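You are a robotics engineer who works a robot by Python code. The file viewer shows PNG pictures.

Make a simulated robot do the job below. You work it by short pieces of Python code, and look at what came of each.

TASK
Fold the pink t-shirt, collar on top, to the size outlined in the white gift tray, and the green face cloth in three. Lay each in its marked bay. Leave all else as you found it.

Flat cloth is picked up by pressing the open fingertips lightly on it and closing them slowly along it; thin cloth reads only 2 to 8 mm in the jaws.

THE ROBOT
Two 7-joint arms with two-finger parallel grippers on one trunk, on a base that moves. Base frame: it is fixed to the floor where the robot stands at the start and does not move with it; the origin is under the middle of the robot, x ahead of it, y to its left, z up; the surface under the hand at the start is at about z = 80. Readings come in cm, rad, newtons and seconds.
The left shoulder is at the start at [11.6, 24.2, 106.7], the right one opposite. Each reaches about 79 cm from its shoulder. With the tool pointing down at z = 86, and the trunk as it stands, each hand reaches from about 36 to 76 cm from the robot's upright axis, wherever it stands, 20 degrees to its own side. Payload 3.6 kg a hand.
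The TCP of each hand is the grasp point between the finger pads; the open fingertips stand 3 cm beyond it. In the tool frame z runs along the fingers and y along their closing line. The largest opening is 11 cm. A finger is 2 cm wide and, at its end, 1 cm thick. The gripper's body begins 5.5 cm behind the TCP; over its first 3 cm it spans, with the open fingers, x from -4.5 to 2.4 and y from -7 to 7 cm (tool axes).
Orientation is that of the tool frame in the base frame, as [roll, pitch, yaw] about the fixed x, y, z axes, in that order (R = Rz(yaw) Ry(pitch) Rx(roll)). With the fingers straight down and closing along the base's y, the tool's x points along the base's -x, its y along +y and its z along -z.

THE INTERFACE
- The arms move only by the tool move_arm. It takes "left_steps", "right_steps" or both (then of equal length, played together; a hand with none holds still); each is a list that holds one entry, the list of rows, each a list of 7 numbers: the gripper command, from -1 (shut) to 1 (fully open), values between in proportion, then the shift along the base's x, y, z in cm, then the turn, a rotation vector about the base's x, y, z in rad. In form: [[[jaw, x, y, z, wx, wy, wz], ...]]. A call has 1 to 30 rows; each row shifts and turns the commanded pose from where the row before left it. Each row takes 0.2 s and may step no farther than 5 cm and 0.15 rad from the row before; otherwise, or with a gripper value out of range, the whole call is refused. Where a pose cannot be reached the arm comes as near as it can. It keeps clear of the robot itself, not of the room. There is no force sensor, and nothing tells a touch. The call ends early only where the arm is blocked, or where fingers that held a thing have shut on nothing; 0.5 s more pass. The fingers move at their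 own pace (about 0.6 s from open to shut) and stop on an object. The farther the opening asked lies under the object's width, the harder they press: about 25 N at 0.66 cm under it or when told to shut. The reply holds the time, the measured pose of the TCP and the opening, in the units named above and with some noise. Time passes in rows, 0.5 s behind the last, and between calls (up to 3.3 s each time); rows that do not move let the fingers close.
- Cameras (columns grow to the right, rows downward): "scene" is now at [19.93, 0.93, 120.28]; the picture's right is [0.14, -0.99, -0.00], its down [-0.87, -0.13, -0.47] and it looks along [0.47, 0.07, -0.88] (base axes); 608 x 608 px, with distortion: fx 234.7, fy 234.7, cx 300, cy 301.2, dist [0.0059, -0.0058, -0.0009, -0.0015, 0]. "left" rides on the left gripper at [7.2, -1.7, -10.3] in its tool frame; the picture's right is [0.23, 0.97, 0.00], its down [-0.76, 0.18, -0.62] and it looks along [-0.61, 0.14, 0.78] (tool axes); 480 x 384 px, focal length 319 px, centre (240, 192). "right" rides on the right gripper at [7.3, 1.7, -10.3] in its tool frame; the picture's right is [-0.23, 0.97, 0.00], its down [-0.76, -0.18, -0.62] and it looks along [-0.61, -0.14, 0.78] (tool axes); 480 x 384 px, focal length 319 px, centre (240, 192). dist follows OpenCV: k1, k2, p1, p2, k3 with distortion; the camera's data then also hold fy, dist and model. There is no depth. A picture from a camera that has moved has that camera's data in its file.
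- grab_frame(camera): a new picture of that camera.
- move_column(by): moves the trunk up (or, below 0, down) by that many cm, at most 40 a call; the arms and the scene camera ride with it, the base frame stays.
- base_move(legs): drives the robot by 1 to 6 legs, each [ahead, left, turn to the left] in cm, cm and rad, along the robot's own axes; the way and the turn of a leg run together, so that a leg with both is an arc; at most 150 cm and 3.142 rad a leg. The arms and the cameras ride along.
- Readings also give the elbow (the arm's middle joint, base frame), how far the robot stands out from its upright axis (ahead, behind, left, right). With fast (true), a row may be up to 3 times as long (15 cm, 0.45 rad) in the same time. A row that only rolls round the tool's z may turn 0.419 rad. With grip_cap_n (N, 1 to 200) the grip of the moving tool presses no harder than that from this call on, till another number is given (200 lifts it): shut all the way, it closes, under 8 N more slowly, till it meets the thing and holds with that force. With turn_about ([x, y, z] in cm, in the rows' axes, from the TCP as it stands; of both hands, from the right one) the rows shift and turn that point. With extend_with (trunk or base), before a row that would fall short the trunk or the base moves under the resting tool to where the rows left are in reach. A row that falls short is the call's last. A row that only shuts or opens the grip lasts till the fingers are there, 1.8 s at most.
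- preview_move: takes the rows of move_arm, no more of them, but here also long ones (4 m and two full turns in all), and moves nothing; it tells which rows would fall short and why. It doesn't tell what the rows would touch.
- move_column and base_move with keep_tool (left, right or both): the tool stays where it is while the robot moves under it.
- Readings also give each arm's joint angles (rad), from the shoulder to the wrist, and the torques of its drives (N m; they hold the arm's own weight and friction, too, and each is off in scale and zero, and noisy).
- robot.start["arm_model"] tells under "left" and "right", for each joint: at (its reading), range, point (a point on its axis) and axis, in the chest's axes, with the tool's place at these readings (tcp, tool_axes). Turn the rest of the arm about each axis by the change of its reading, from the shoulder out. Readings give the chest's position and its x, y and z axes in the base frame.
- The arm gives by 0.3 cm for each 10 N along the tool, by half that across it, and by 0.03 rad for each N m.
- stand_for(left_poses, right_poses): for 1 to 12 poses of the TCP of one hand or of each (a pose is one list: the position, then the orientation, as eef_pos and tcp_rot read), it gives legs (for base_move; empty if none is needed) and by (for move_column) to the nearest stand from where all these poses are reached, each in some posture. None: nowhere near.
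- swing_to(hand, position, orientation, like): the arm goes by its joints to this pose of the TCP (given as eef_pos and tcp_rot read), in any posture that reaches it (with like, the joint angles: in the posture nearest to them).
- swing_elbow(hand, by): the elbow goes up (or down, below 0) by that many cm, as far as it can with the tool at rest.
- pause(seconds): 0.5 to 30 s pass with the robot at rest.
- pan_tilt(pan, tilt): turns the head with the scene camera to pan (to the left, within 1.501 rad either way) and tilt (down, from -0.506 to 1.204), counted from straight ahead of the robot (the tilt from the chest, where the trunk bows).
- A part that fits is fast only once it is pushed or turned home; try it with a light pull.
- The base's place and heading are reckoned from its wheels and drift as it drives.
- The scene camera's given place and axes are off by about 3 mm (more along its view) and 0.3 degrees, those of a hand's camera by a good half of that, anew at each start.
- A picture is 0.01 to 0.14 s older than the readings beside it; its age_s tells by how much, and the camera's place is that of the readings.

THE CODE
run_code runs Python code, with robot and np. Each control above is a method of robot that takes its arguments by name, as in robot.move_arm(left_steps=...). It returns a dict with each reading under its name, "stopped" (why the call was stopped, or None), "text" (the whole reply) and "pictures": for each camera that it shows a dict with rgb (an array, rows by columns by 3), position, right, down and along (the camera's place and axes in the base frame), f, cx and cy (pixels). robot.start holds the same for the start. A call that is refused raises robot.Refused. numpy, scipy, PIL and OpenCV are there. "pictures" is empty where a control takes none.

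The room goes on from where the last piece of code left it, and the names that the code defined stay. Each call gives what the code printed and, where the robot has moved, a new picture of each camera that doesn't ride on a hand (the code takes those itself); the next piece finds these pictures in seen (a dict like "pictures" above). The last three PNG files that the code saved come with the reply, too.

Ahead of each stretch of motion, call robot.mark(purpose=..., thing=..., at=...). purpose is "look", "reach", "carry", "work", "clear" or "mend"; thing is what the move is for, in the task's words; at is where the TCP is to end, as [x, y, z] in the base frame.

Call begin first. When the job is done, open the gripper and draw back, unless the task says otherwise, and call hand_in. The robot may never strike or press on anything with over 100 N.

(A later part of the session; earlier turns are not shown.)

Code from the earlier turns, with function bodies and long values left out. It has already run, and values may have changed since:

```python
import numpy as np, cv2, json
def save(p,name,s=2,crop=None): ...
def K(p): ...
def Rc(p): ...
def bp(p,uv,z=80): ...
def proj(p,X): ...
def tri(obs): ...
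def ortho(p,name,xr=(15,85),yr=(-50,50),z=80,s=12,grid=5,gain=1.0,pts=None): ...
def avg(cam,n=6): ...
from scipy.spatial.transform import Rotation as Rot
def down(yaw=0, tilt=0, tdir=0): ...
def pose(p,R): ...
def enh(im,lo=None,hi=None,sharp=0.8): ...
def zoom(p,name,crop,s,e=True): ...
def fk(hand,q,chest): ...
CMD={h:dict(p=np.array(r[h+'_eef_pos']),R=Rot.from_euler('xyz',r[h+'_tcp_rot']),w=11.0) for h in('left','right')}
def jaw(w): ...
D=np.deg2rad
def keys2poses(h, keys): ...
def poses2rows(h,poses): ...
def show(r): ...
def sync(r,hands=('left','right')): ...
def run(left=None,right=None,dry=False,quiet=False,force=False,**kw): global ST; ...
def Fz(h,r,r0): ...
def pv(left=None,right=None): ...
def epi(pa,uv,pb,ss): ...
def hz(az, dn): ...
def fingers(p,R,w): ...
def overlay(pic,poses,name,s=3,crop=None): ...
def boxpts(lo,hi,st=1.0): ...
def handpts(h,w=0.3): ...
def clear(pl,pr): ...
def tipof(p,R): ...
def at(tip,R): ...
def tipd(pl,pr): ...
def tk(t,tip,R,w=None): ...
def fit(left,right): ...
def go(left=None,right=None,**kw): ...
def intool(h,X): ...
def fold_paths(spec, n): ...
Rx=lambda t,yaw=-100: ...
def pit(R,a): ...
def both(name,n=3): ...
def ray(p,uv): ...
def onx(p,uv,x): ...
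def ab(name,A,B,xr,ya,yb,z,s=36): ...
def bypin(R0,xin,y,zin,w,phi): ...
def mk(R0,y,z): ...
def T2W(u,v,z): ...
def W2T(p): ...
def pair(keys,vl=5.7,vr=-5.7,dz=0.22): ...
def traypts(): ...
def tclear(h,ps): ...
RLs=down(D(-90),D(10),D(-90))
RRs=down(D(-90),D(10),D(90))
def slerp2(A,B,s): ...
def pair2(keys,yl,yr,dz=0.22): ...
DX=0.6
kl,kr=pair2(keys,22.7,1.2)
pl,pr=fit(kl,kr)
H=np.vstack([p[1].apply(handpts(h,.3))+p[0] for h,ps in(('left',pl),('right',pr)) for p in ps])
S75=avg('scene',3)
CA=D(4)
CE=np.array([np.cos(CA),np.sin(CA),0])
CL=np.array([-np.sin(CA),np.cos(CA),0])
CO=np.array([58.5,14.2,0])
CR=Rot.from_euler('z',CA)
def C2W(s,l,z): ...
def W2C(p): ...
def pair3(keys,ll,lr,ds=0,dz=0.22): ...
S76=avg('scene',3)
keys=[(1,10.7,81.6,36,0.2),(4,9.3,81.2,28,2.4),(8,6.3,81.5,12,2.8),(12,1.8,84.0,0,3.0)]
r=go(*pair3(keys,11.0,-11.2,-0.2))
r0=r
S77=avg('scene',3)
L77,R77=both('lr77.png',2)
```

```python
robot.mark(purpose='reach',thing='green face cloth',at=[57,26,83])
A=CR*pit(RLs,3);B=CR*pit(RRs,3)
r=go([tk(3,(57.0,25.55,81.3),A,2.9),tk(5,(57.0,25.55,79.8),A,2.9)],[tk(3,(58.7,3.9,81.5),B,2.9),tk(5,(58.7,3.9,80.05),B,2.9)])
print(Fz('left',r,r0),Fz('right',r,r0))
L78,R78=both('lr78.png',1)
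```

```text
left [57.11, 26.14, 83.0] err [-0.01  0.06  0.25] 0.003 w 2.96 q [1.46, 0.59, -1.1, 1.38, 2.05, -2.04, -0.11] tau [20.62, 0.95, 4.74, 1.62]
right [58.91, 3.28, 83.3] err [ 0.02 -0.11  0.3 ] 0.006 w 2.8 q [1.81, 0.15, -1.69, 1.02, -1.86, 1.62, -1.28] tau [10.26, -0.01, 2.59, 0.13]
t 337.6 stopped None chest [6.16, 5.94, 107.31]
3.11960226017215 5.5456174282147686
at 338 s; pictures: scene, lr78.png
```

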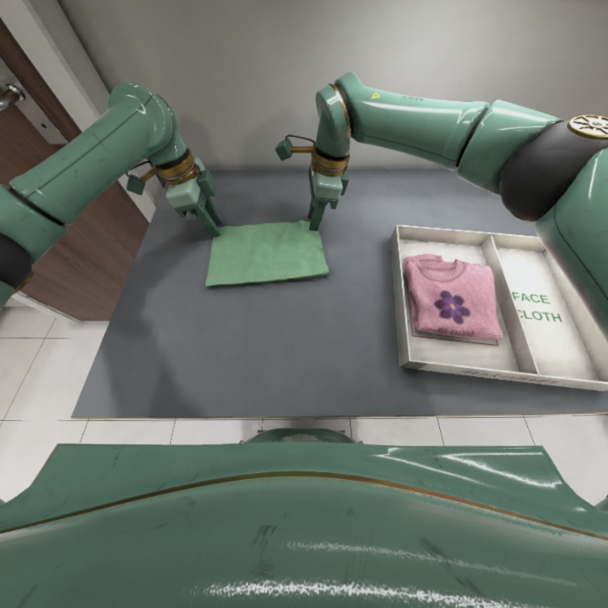

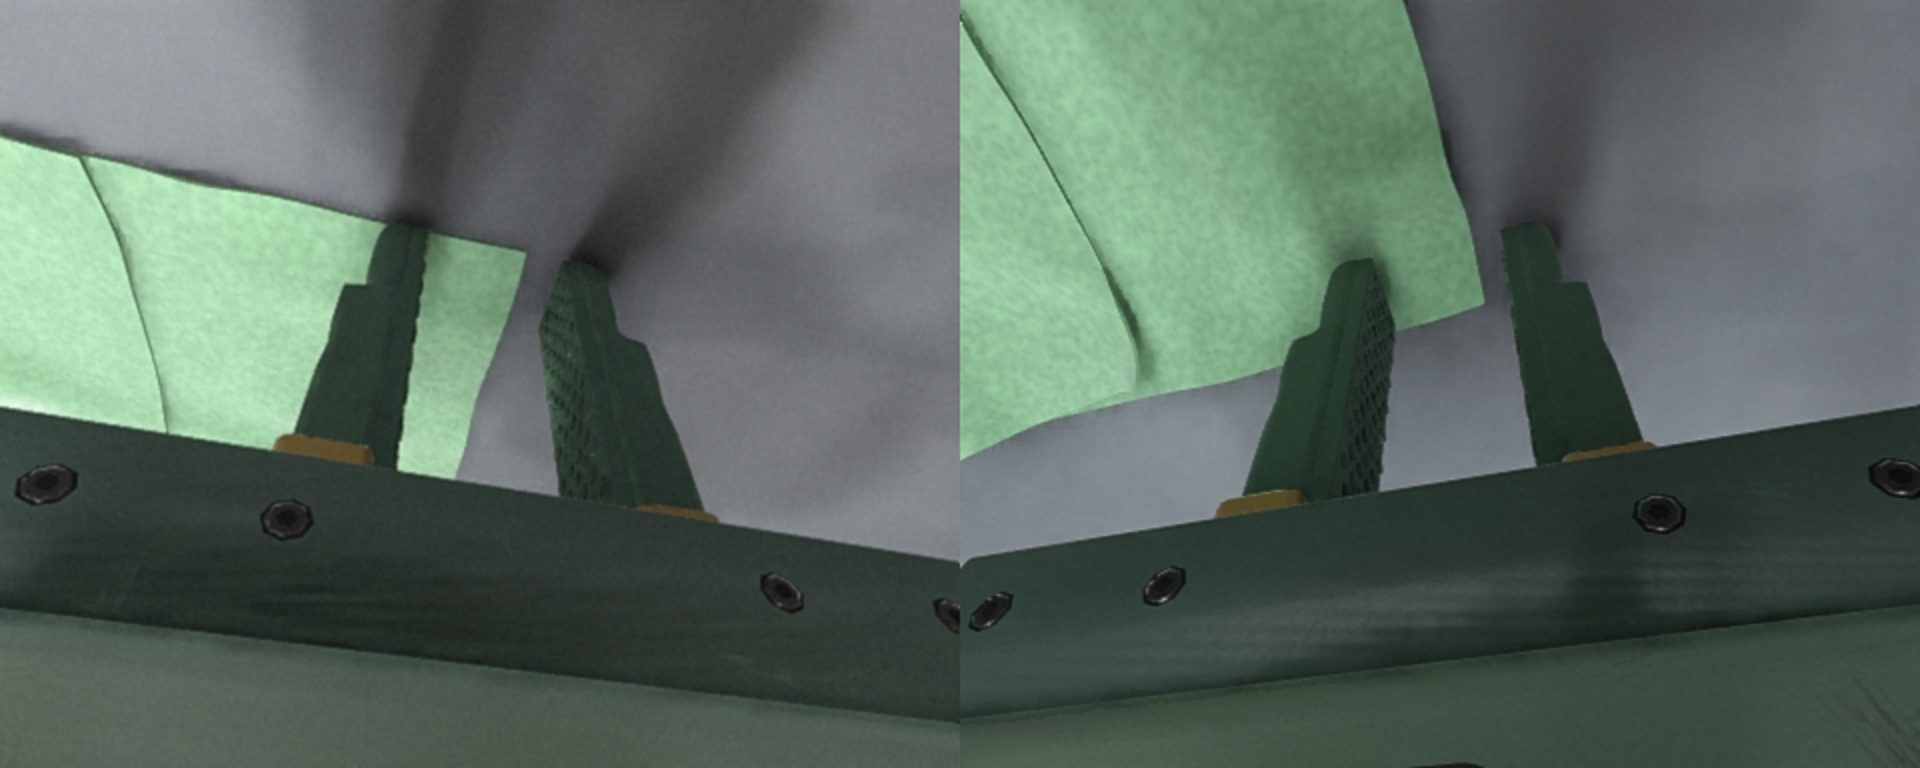

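```python
A=CR*pit(RLs,10);B=CR*pit(RRs,10)
r=go([tk(7,(56.6,25.5,79.78),A,0),(8,None,None,0)],[tk(7,(58.3,3.85,80.03),B,0),(8,None,None,0)])
L79,R79=both('lr79.png',1);S79=avg('scene',3);ortho(S79,'o79.png',(32,64),(-4,32),80.6,25,2)
```

```text
left [57.28, 26.19, 83.02] err [0.2  0.13 0.33] 0.008 w 0.04 q [1.5, 0.54, -1.14, 1.24, 2.19, -2.13, -0.1] tau [17.5, 0.44, 3.78, 2.21]
right [59.12, 3.27, 83.31] err [ 0.27 -0.1   0.37] 0.014 w 0.04 q [1.81, 0.06, -1.72, 0.81, -1.79, 1.75, -1.45] tau [9.0, -2.3, 1.53, 0.75]
t 339.3 stopped None chest [6.27, 5.98, 107.29]
at 339 s; pictures: scene, lr79.png, o79.png
```

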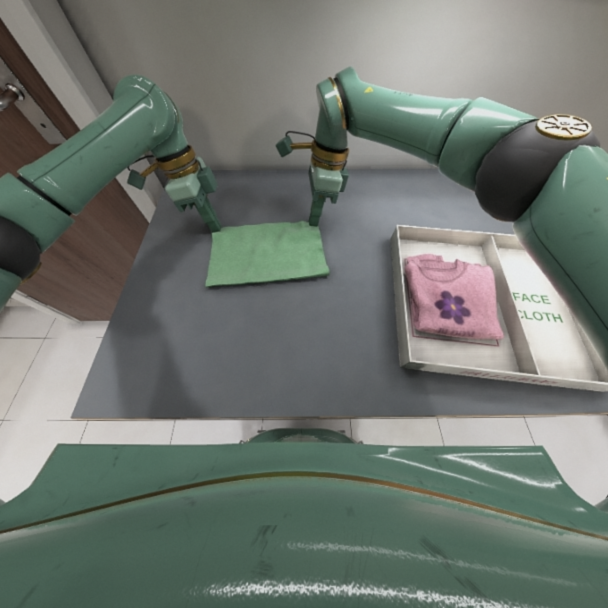

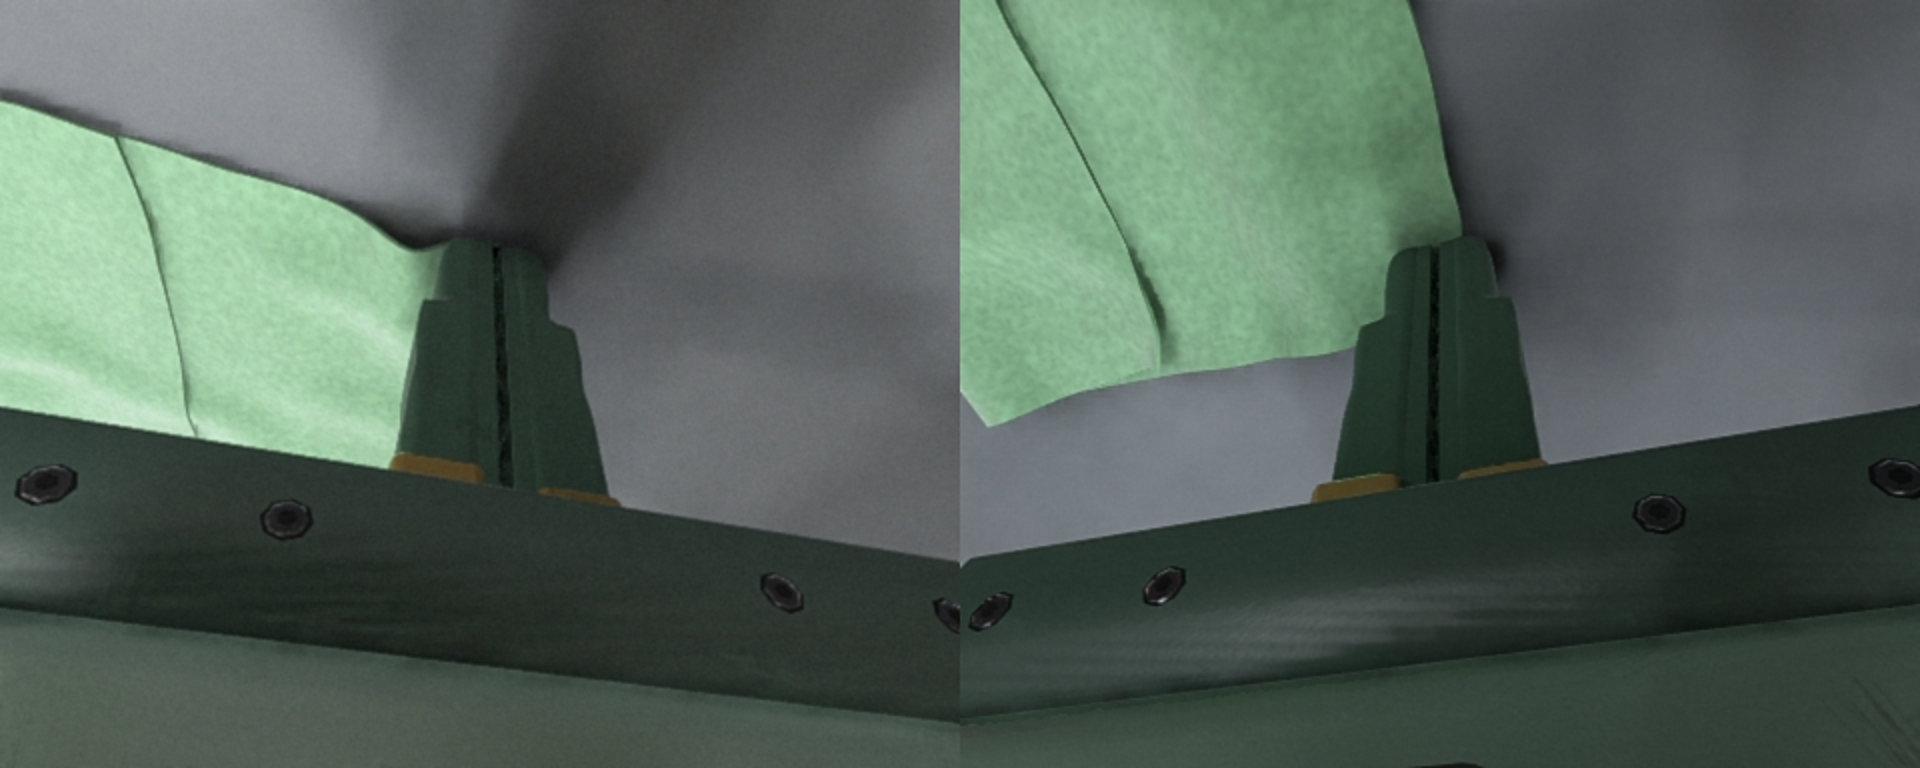

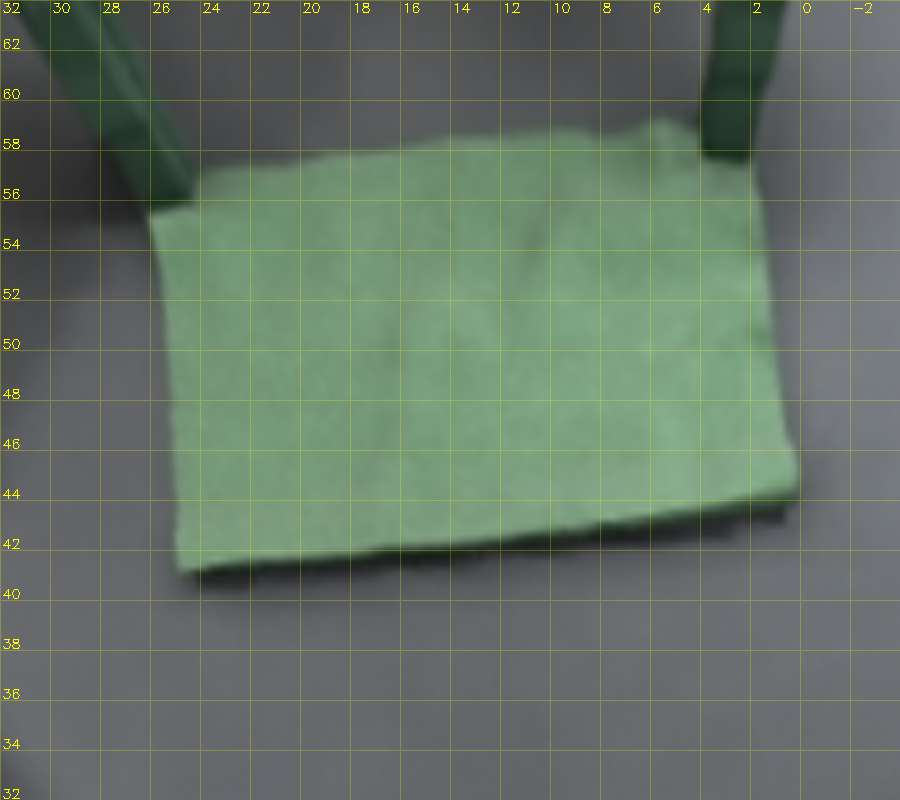

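```python
robot.mark(purpose='mend',thing='green face cloth',at=[55.6,25.7,83])
RLv=down(D(-90),D(4),D(-90));RRv=down(D(-90),D(4),D(90))
A=CR*RLv;B=CR*RRv
r=go([tk(2,(56.6,25.5,80.9),CR*pit(RLs,7),0),tk(6,(55.6,25.4,81.8),A,3.3)],[tk(2,(58.3,3.85,81.1),CR*pit(RRs,7),0),tk(6,(57.4,3.8,82.0),B,3.3)]);r0=r
L80,R80=both('lr80.png',2);ab('ab.png',L80,R80,(46,64),(17,31),(-4,10),80.2,46)
```

```text
left [55.64, 25.72, 84.92] err [0.05 0.11 0.13] 0.004 w 3.28 q [1.52, 0.62, -1.17, 1.52, 2.06, -2.1, 0.05] tau [22.41, 0.97, 5.8, 2.22]
right [57.44, 3.53, 84.93] err [ 0.03 -0.06 -0.06] 0.004 w 3.24 q [1.88, 0.15, -1.74, 1.15, -1.92, 1.65, -1.15] tau [12.61, -0.6, 4.4, -0.86]
t 341.0 stopped None chest [6.28, 5.97, 107.28]
at 341 s; pictures: scene, lr80.png, ab.png
```

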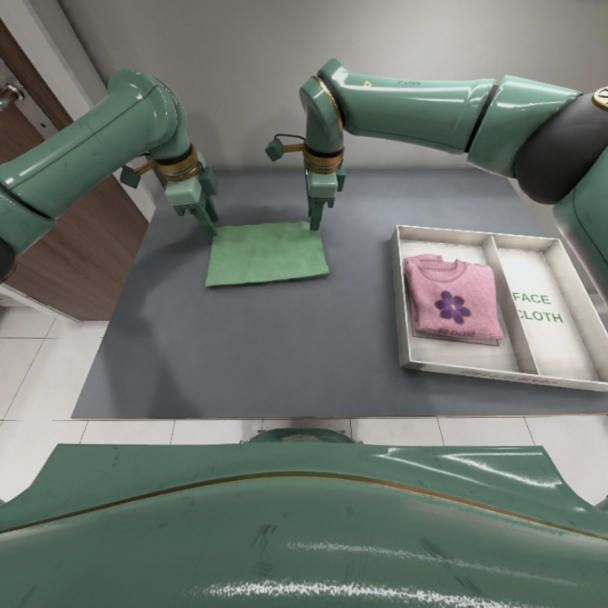

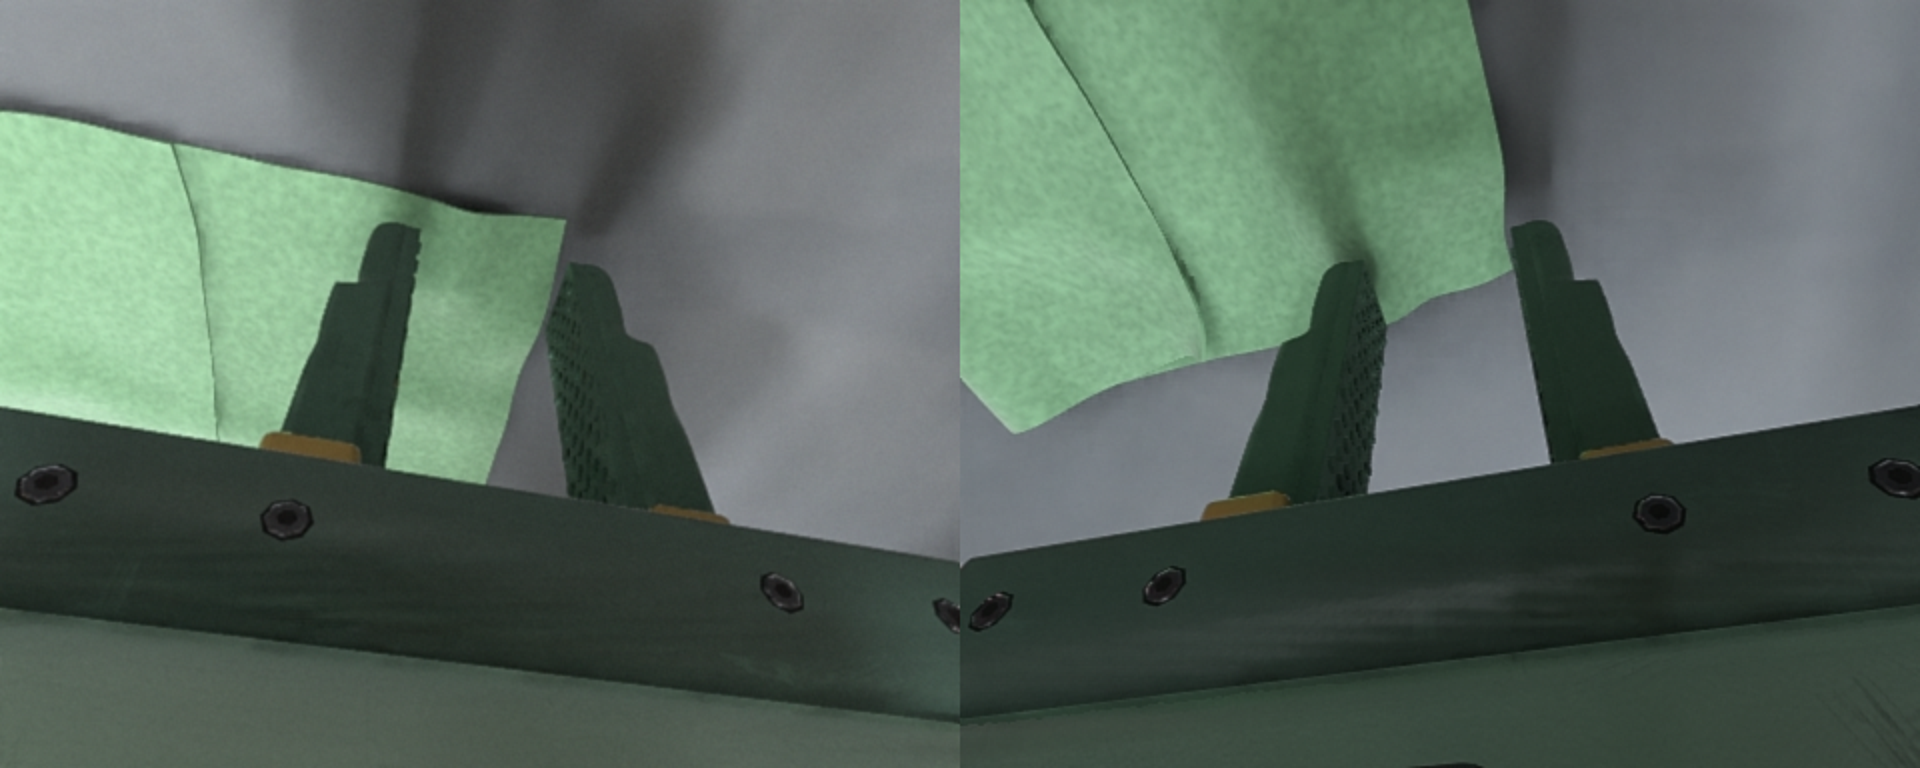

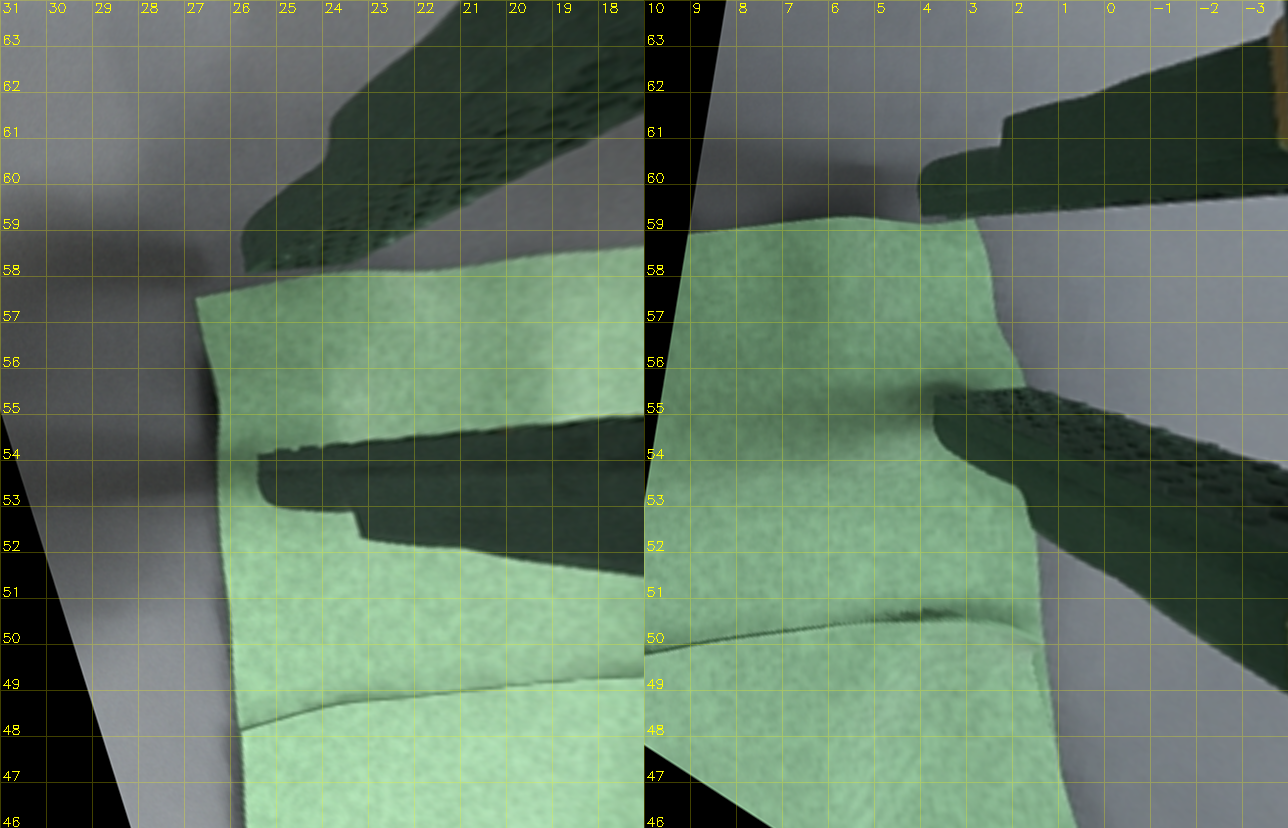

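```python
r=go([tk(3,(55.6,25.45,79.75),A,3.3)],[tk(3,(57.3,3.7,80.0),B,3.3)])
print(Fz('left',r,r0),Fz('right',r,r0))
L81,R81=both('lr81.png',1)
r=go([tk(8,(55.2,25.42,79.73),A,0),(9,None,None,0)],[tk(8,(56.9,3.67,79.98),B,0),(9,None,None,0)])
L82,R82=both('lr82.png',1)
```

```text
left [55.62, 25.74, 83.0] err [0.03 0.08 0.26] 0.004 w 3.28 q [1.48, 0.61, -1.16, 1.51, 2.0, -2.06, 0.01] tau [19.9, 0.85, 5.37, 2.04]
right [57.34, 3.44, 83.26] err [ 0.03 -0.05  0.27] 0.004 w 3.24 q [1.85, 0.15, -1.75, 1.15, -1.93, 1.62, -1.14] tau [10.17, -0.85, 3.06, -0.33]
t 341.8 stopped None chest [6.19, 5.97, 107.33]
4.048617280827855 4.904812835271315
left [55.22, 25.75, 82.98] err [0.03 0.12 0.26] 0.009 w 0.0 q [1.47, 0.63, -1.17, 1.54, 2.0, -2.06, 0.03] tau [18.64, 1.65, 5.29, 2.38]
right [56.92, 3.44, 83.25] err [ 0.01 -0.02  0.28] 0.006 w 0.24 q [1.85, 0.16, -1.75, 1.18, -1.93, 1.62, -1.12] tau [10.07, -0.81, 2.81, -0.09]
t 345.4 stopped None chest [6.2, 5.97, 107.31]
at 345 s; pictures: scene, lr81.png, lr82.png
```

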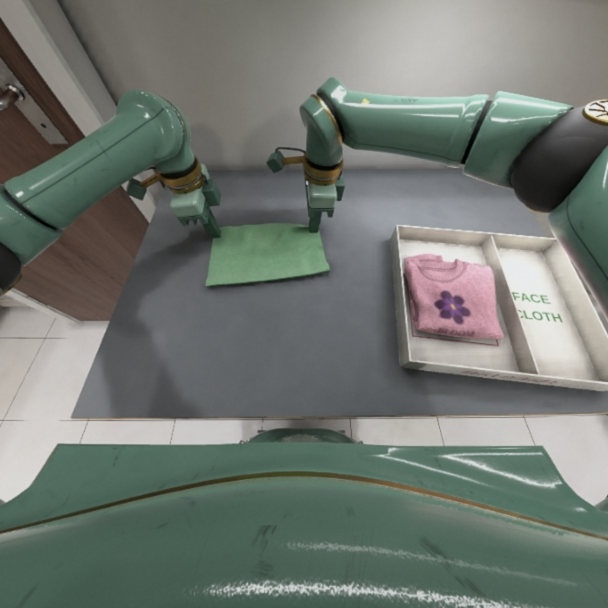

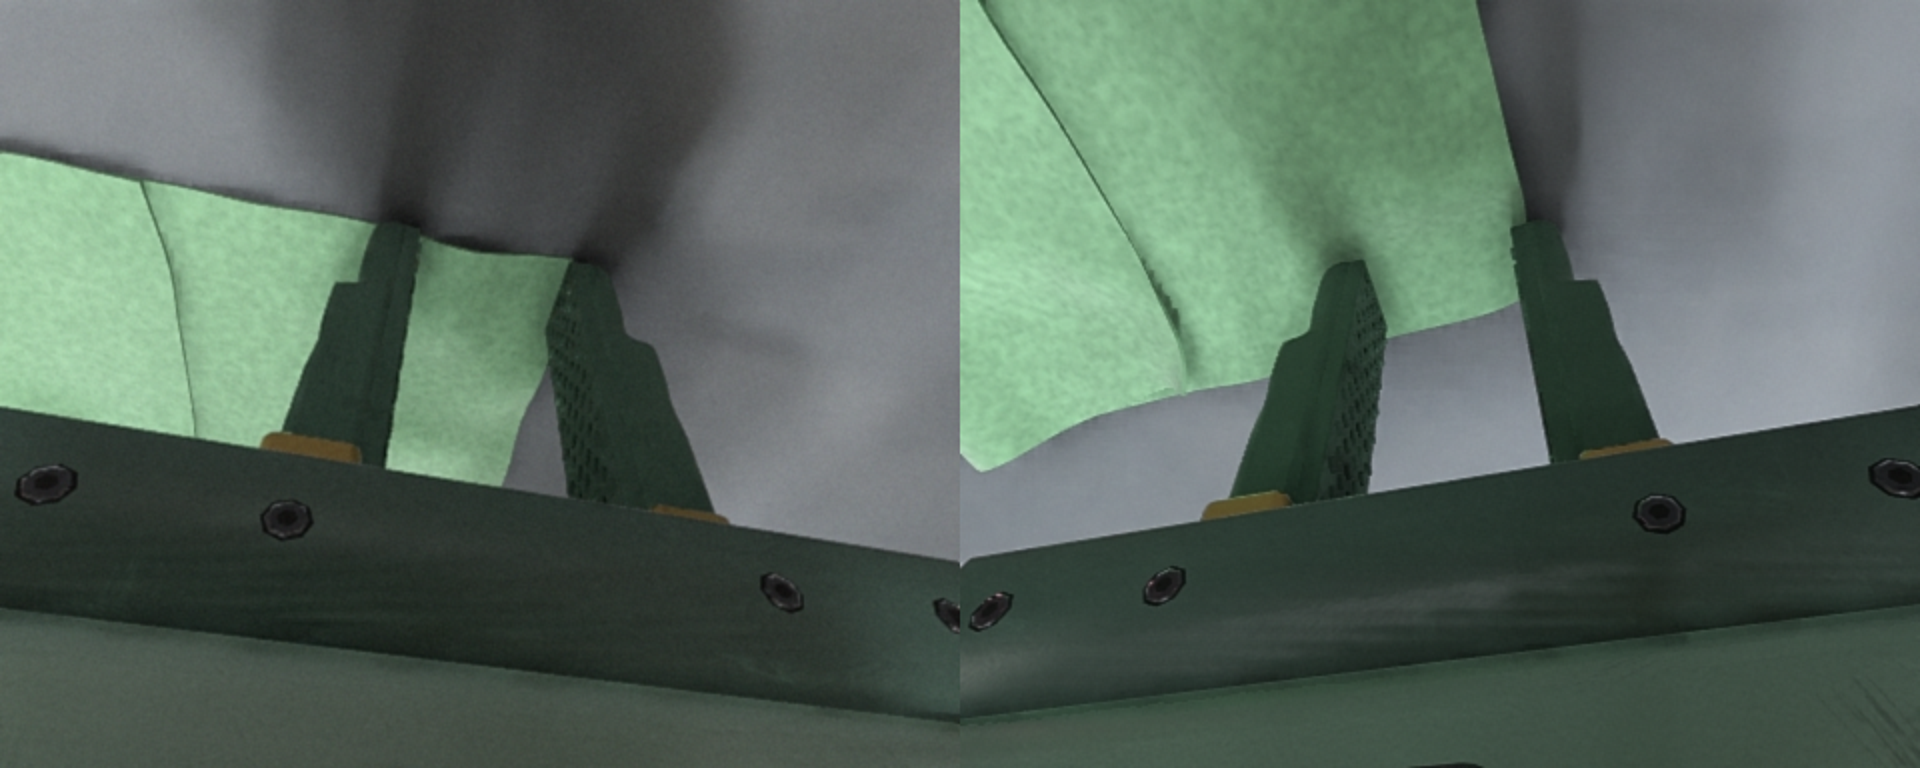

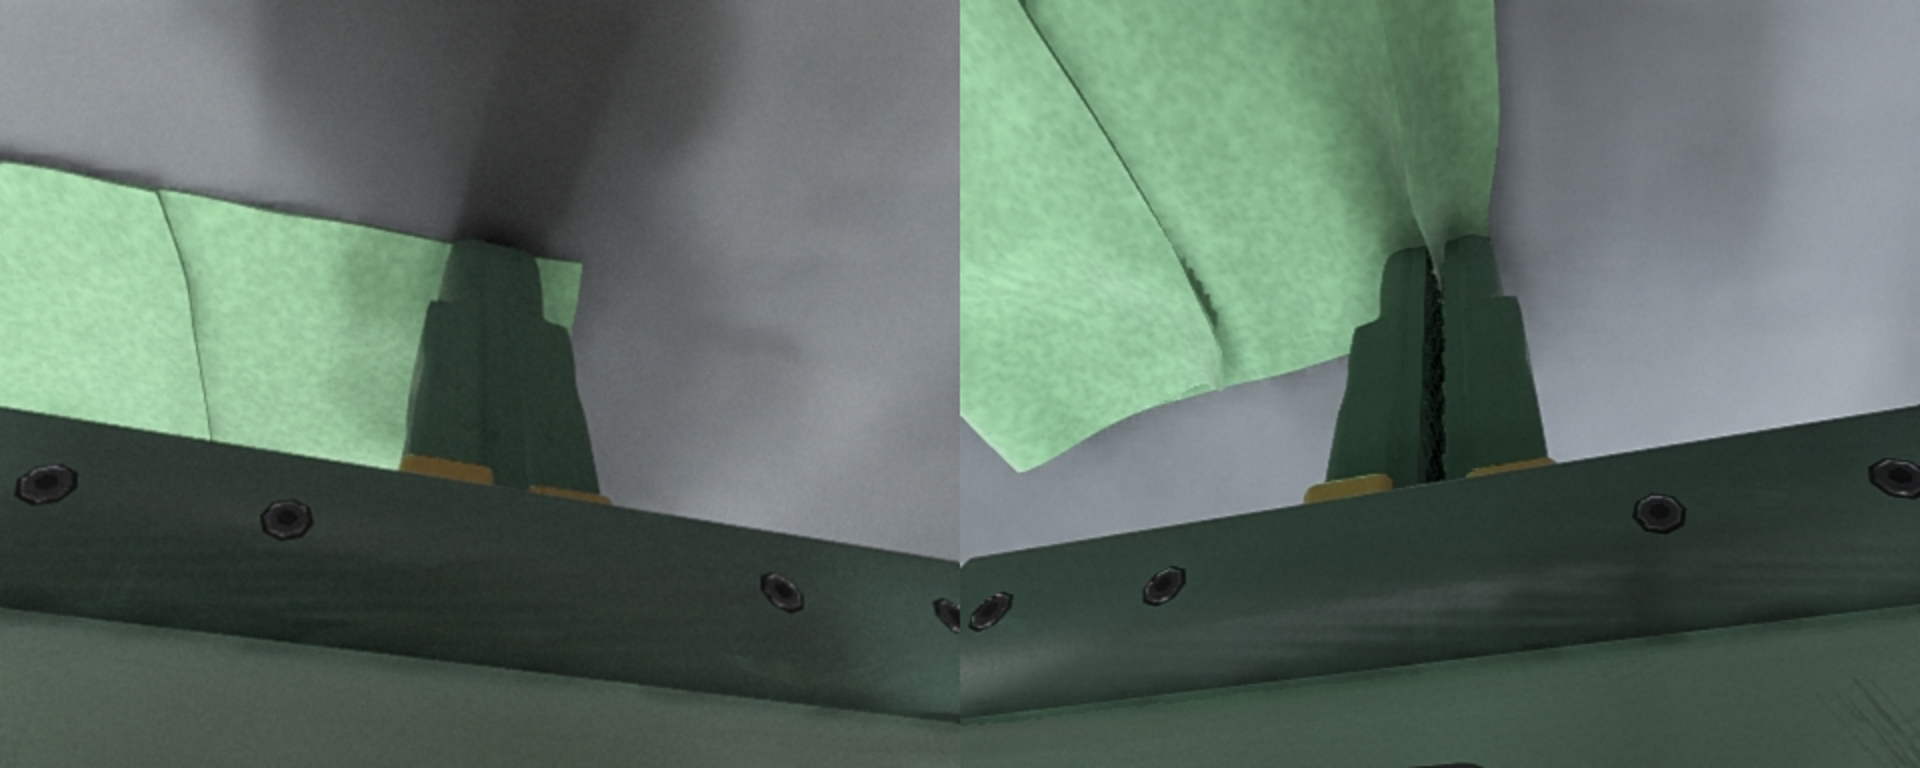

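```python
A=CR*down(D(-90),D(1),D(-90))
r=go([tk(2,(55.2,25.4,80.9),CR*RLv,0),tk(5,(55.5,24.6,81.4),A,3.6),tk(8,(55.5,24.55,79.6),A,3.6)])
print(Fz('left',r,r0))
L83=avg('left',2);save(L83,'l83.png',2)
```

```text
left [55.53, 24.69, 82.99] err [0.03 0.09 0.39] 0.006 w 3.6 q [1.51, 0.58, -1.21, 1.5, 2.0, -2.1, 0.07] tau [19.33, 0.52, 4.77, 1.81]
right [56.91, 3.44, 83.25] err [-0.   -0.02  0.28] 0.006 w 0.24 q [1.85, 0.16, -1.75, 1.18, -1.94, 1.62, -1.12] tau [9.79, -0.83, 3.0, -0.14]
t 347.3 stopped None chest [6.17, 5.97, 107.33]
5.549173807309296
at 347 s; pictures: scene, l83.png
```

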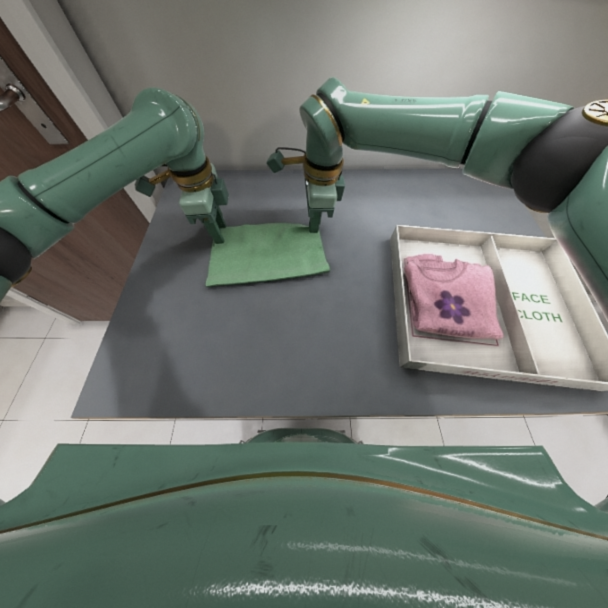

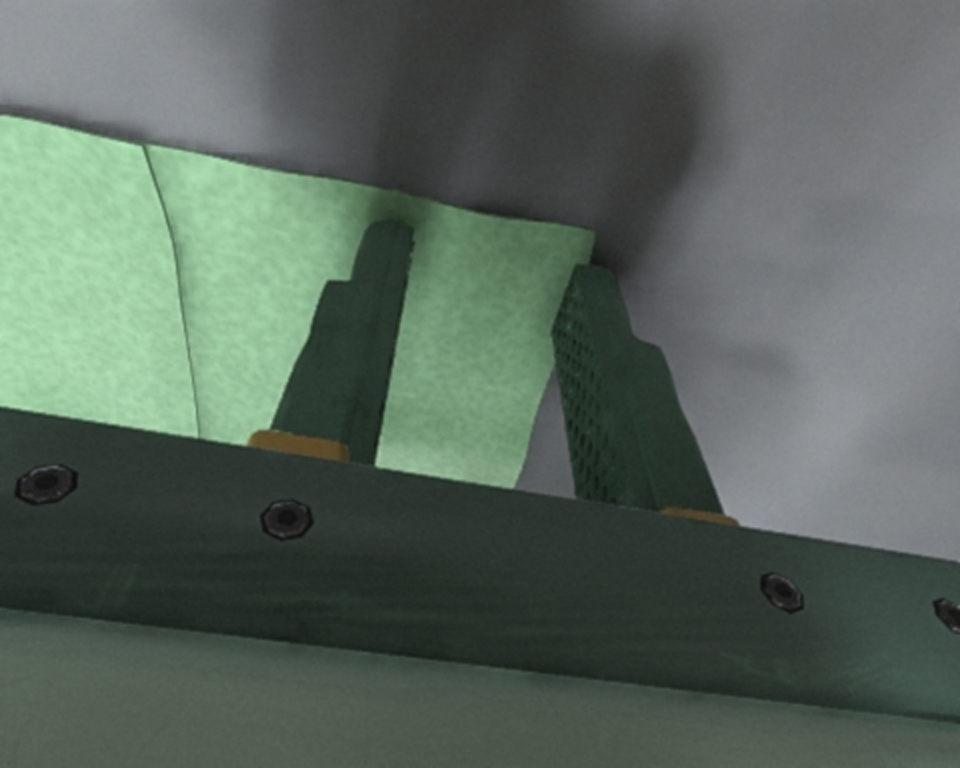

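```python
A2=CR*pit(down(D(-90),D(1),D(-90)),1.2)
r=go([tk(1,(55.5,24.55,79.52),A2,3.6),tk(5,(55.35,24.55,79.52),A2,2.0)])
print(Fz('left',r,r0))
L84=avg('left',2);save(L84,'l84.png',2)
```

```text
left [55.59, 24.73, 82.97] err [0.18 0.12 0.45] 0.006 w 1.92 q [1.51, 0.57, -1.22, 1.48, 2.03, -2.11, 0.07] tau [16.66, 1.15, 4.18, 1.98]
right [56.92, 3.44, 83.25] err [ 0.01 -0.02  0.28] 0.004 w 0.24 q [1.85, 0.16, -1.75, 1.18, -1.94, 1.62, -1.12] tau [10.08, -0.5, 2.85, -0.13]
t 348.8 stopped None chest [6.2, 5.96, 107.32]
10.042254732483858
at 349 s; pictures: scene, l84.png
```

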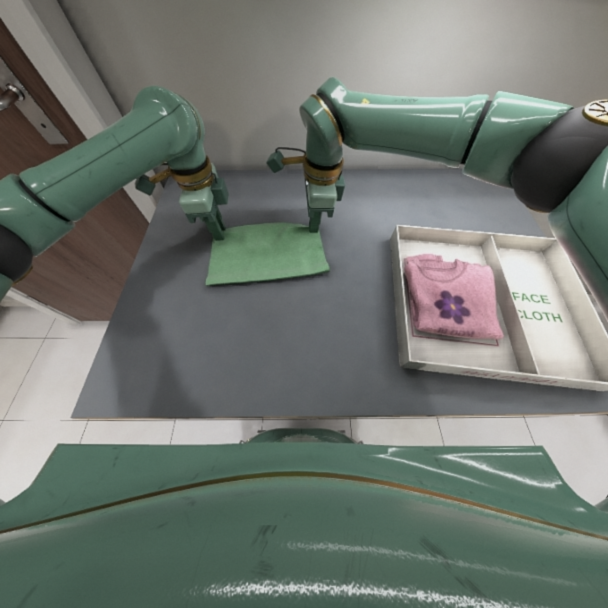

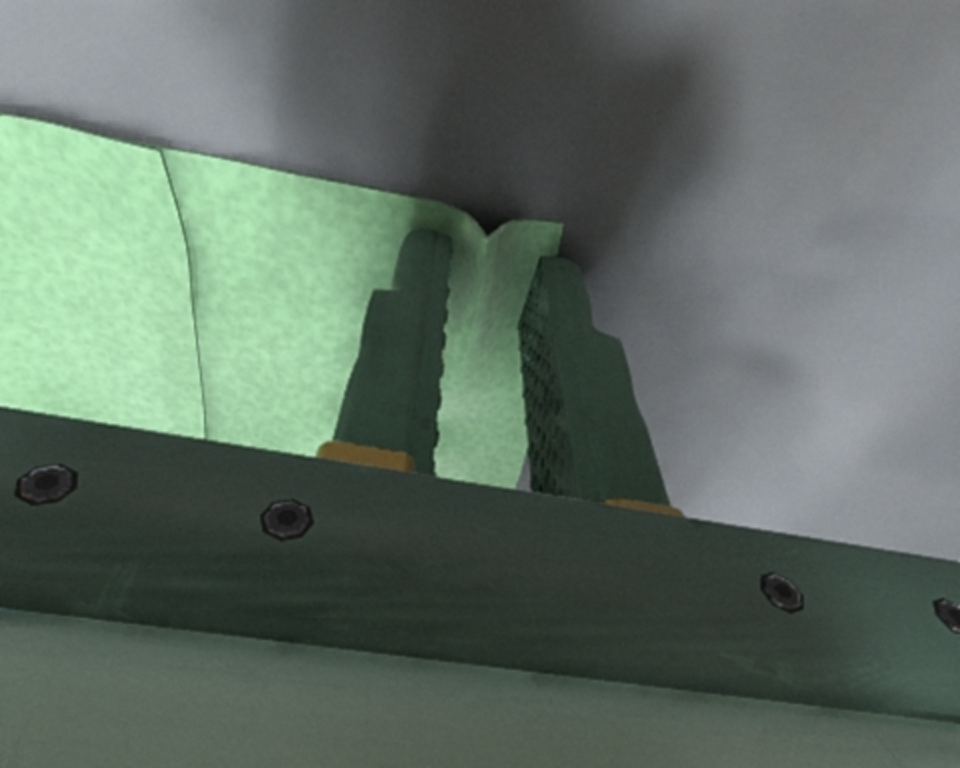

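```python
r=go([tk(4,(55.1,24.55,79.58),A2,0),(5,None,None,0)])
L85,R85=both('lr85.png',2);S85=avg('scene',4);ortho(S85,'o85.png',(32,64),(-4,32),80.6,25,2)
ab('ab.png',L85,R85,(44,62),(17,31),(-4,10),80.3,46)
```

```text
left [55.22, 24.69, 82.96] err [0.06 0.08 0.38] 0.011 w 0.24 q [1.51, 0.58, -1.22, 1.51, 2.02, -2.11, 0.08] tau [18.41, 0.82, 4.81, 2.11]
right [56.92, 3.44, 83.25] err [ 0.01 -0.02  0.28] 0.004 w 0.24 q [1.85, 0.16, -1.75, 1.18, -1.94, 1.62, -1.12] tau [9.99, -0.62, 2.96, -0.14]
t 350.8 stopped None chest [6.2, 5.97, 107.31]
at 351 s; pictures: scene, lr85.png, o85.png, ab.png
```

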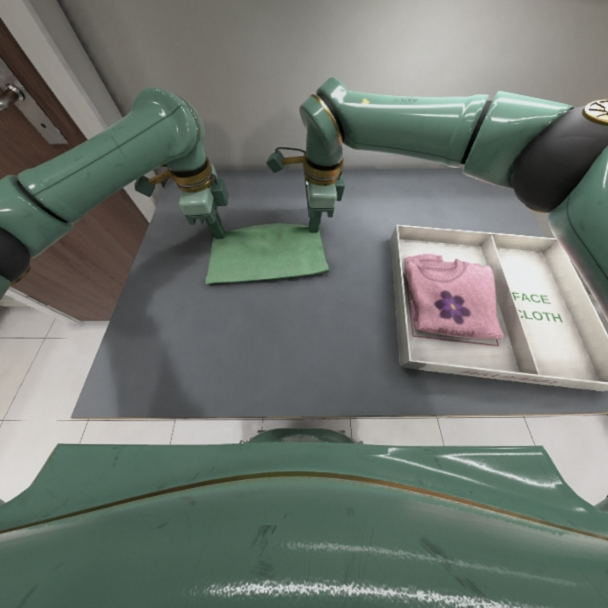

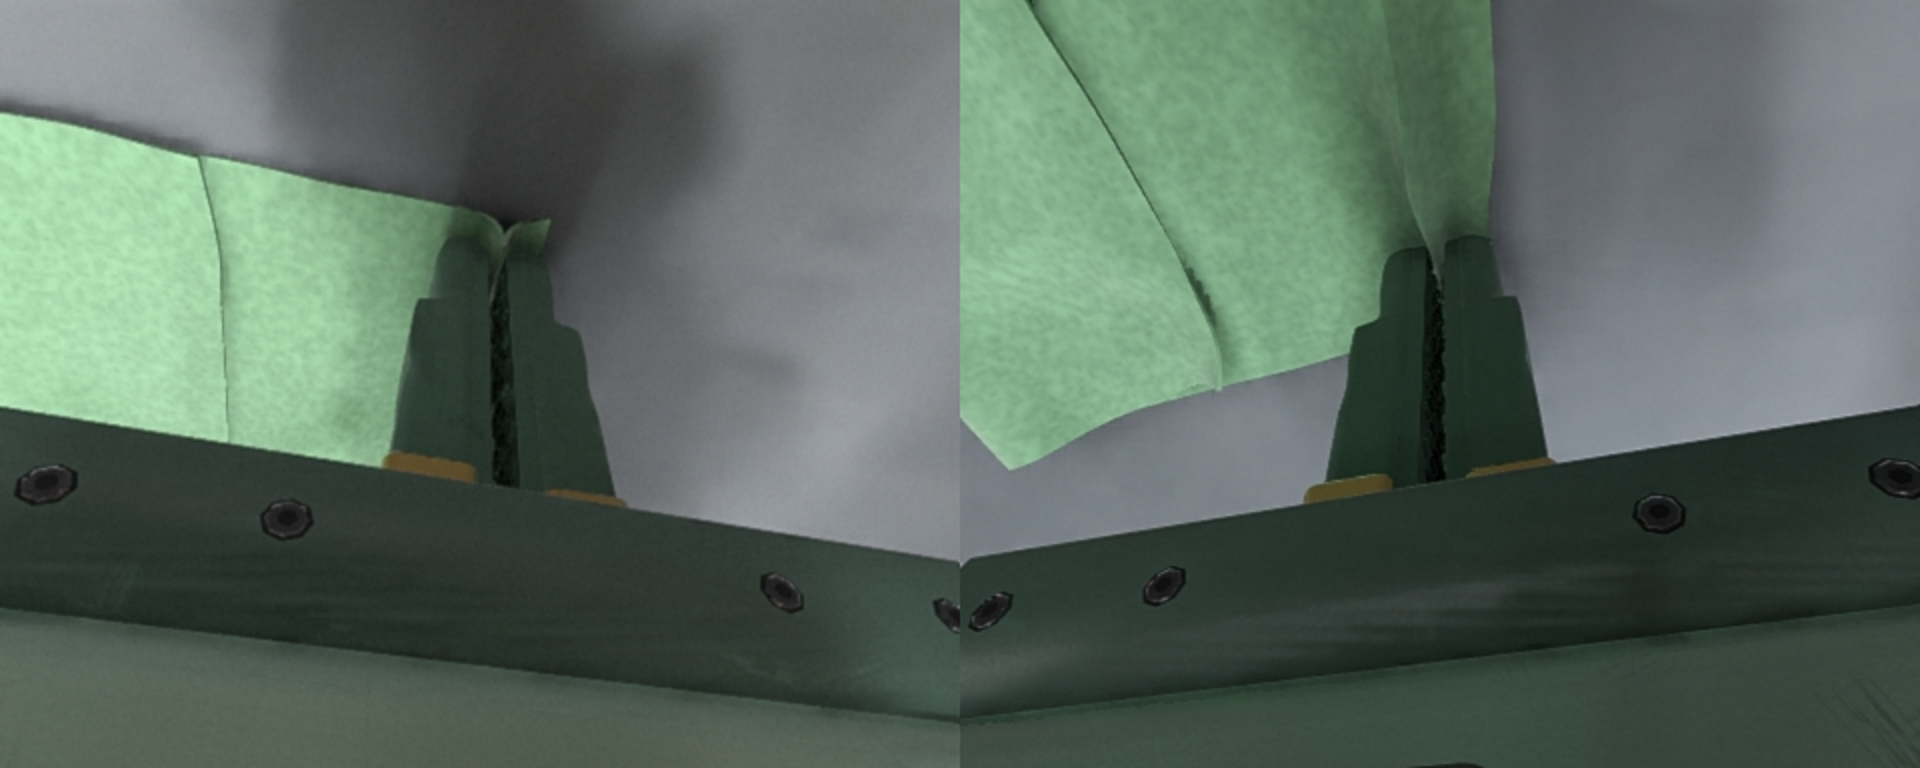

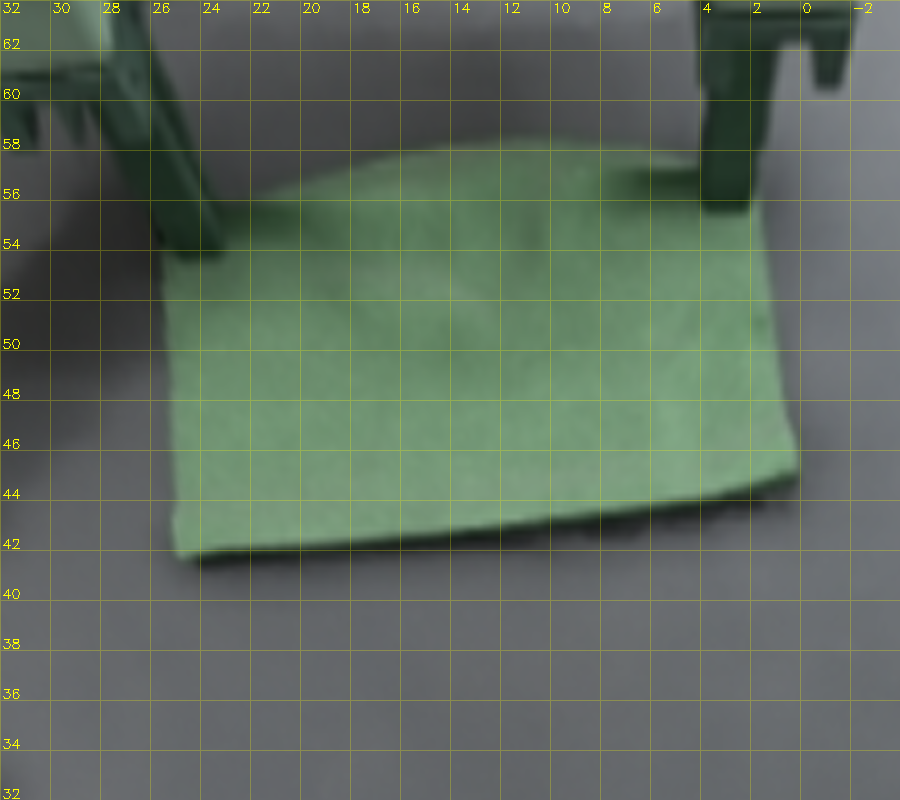

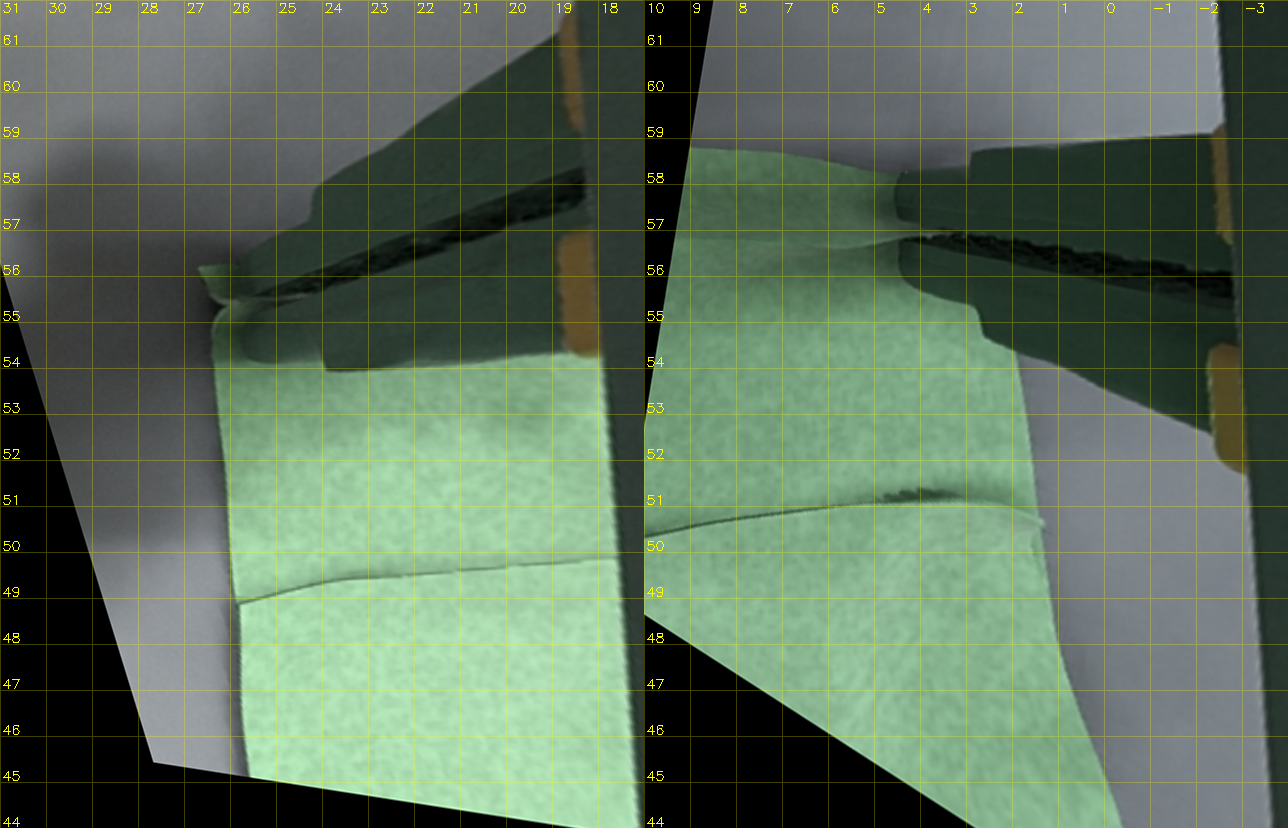

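```python
robot.mark(purpose='work',thing='green face cloth',at=[44.5,24,84])
CR2=Rot.from_euler('z',D(5.5))
def two(keys):
    kl=[];kr=[]
    for t,a,z,ph,*w in keys:
        w=w[0] if w else None
        pL=np.array([55.15,24.55,0])+a*np.array([46.2-55.15,23.9-24.55,0]);pR=np.array([56.9,3.67,0])+a*np.array([48.3-56.9,2.75-3.67,0])
        kl.append(tk(t,pL+[0,0,z],CR2*pit(down(D(-90),D(2),D(-90)),ph),w));kr.append(tk(t,pR+[0,0,z+.25],CR2*pit(RRv,ph),w))
    return kl,kr
keys=[(3,.12,82.2,-3),(7,.5,84.0,-17),(11,.83,83.2,-31),(14,1.0,81.9,-38)]
r=go(*two(keys))
L86,R86=both('lr86.png',2);S86=avg('scene',4);ortho(S86,'o86.png',(32,64),(-4,32),80.8,25,2)
ab('ab.png',L86,R86,(39,57),(17,31),(-4,10),80.6,46)
```

```text
left [44.38, 23.93, 84.43] err [0.03 0.1  0.17] 0.003 w 0.24 q [1.3, 0.86, -1.3, 2.43, 1.26, -2.07, 0.62] tau [14.56, 1.73, 4.94, 2.31]
right [46.47, 2.32, 84.56] err [-0.02 -0.05  0.05] 0.005 w 0.24 q [1.96, 0.38, -1.94, 2.17, -2.83, 1.58, -0.16] tau [9.41, 0.68, 4.38, 0.22]
t 354.1 stopped None chest [6.28, 5.97, 107.23]
at 354 s; pictures: scene, lr86.png, o86.png, ab.png
```

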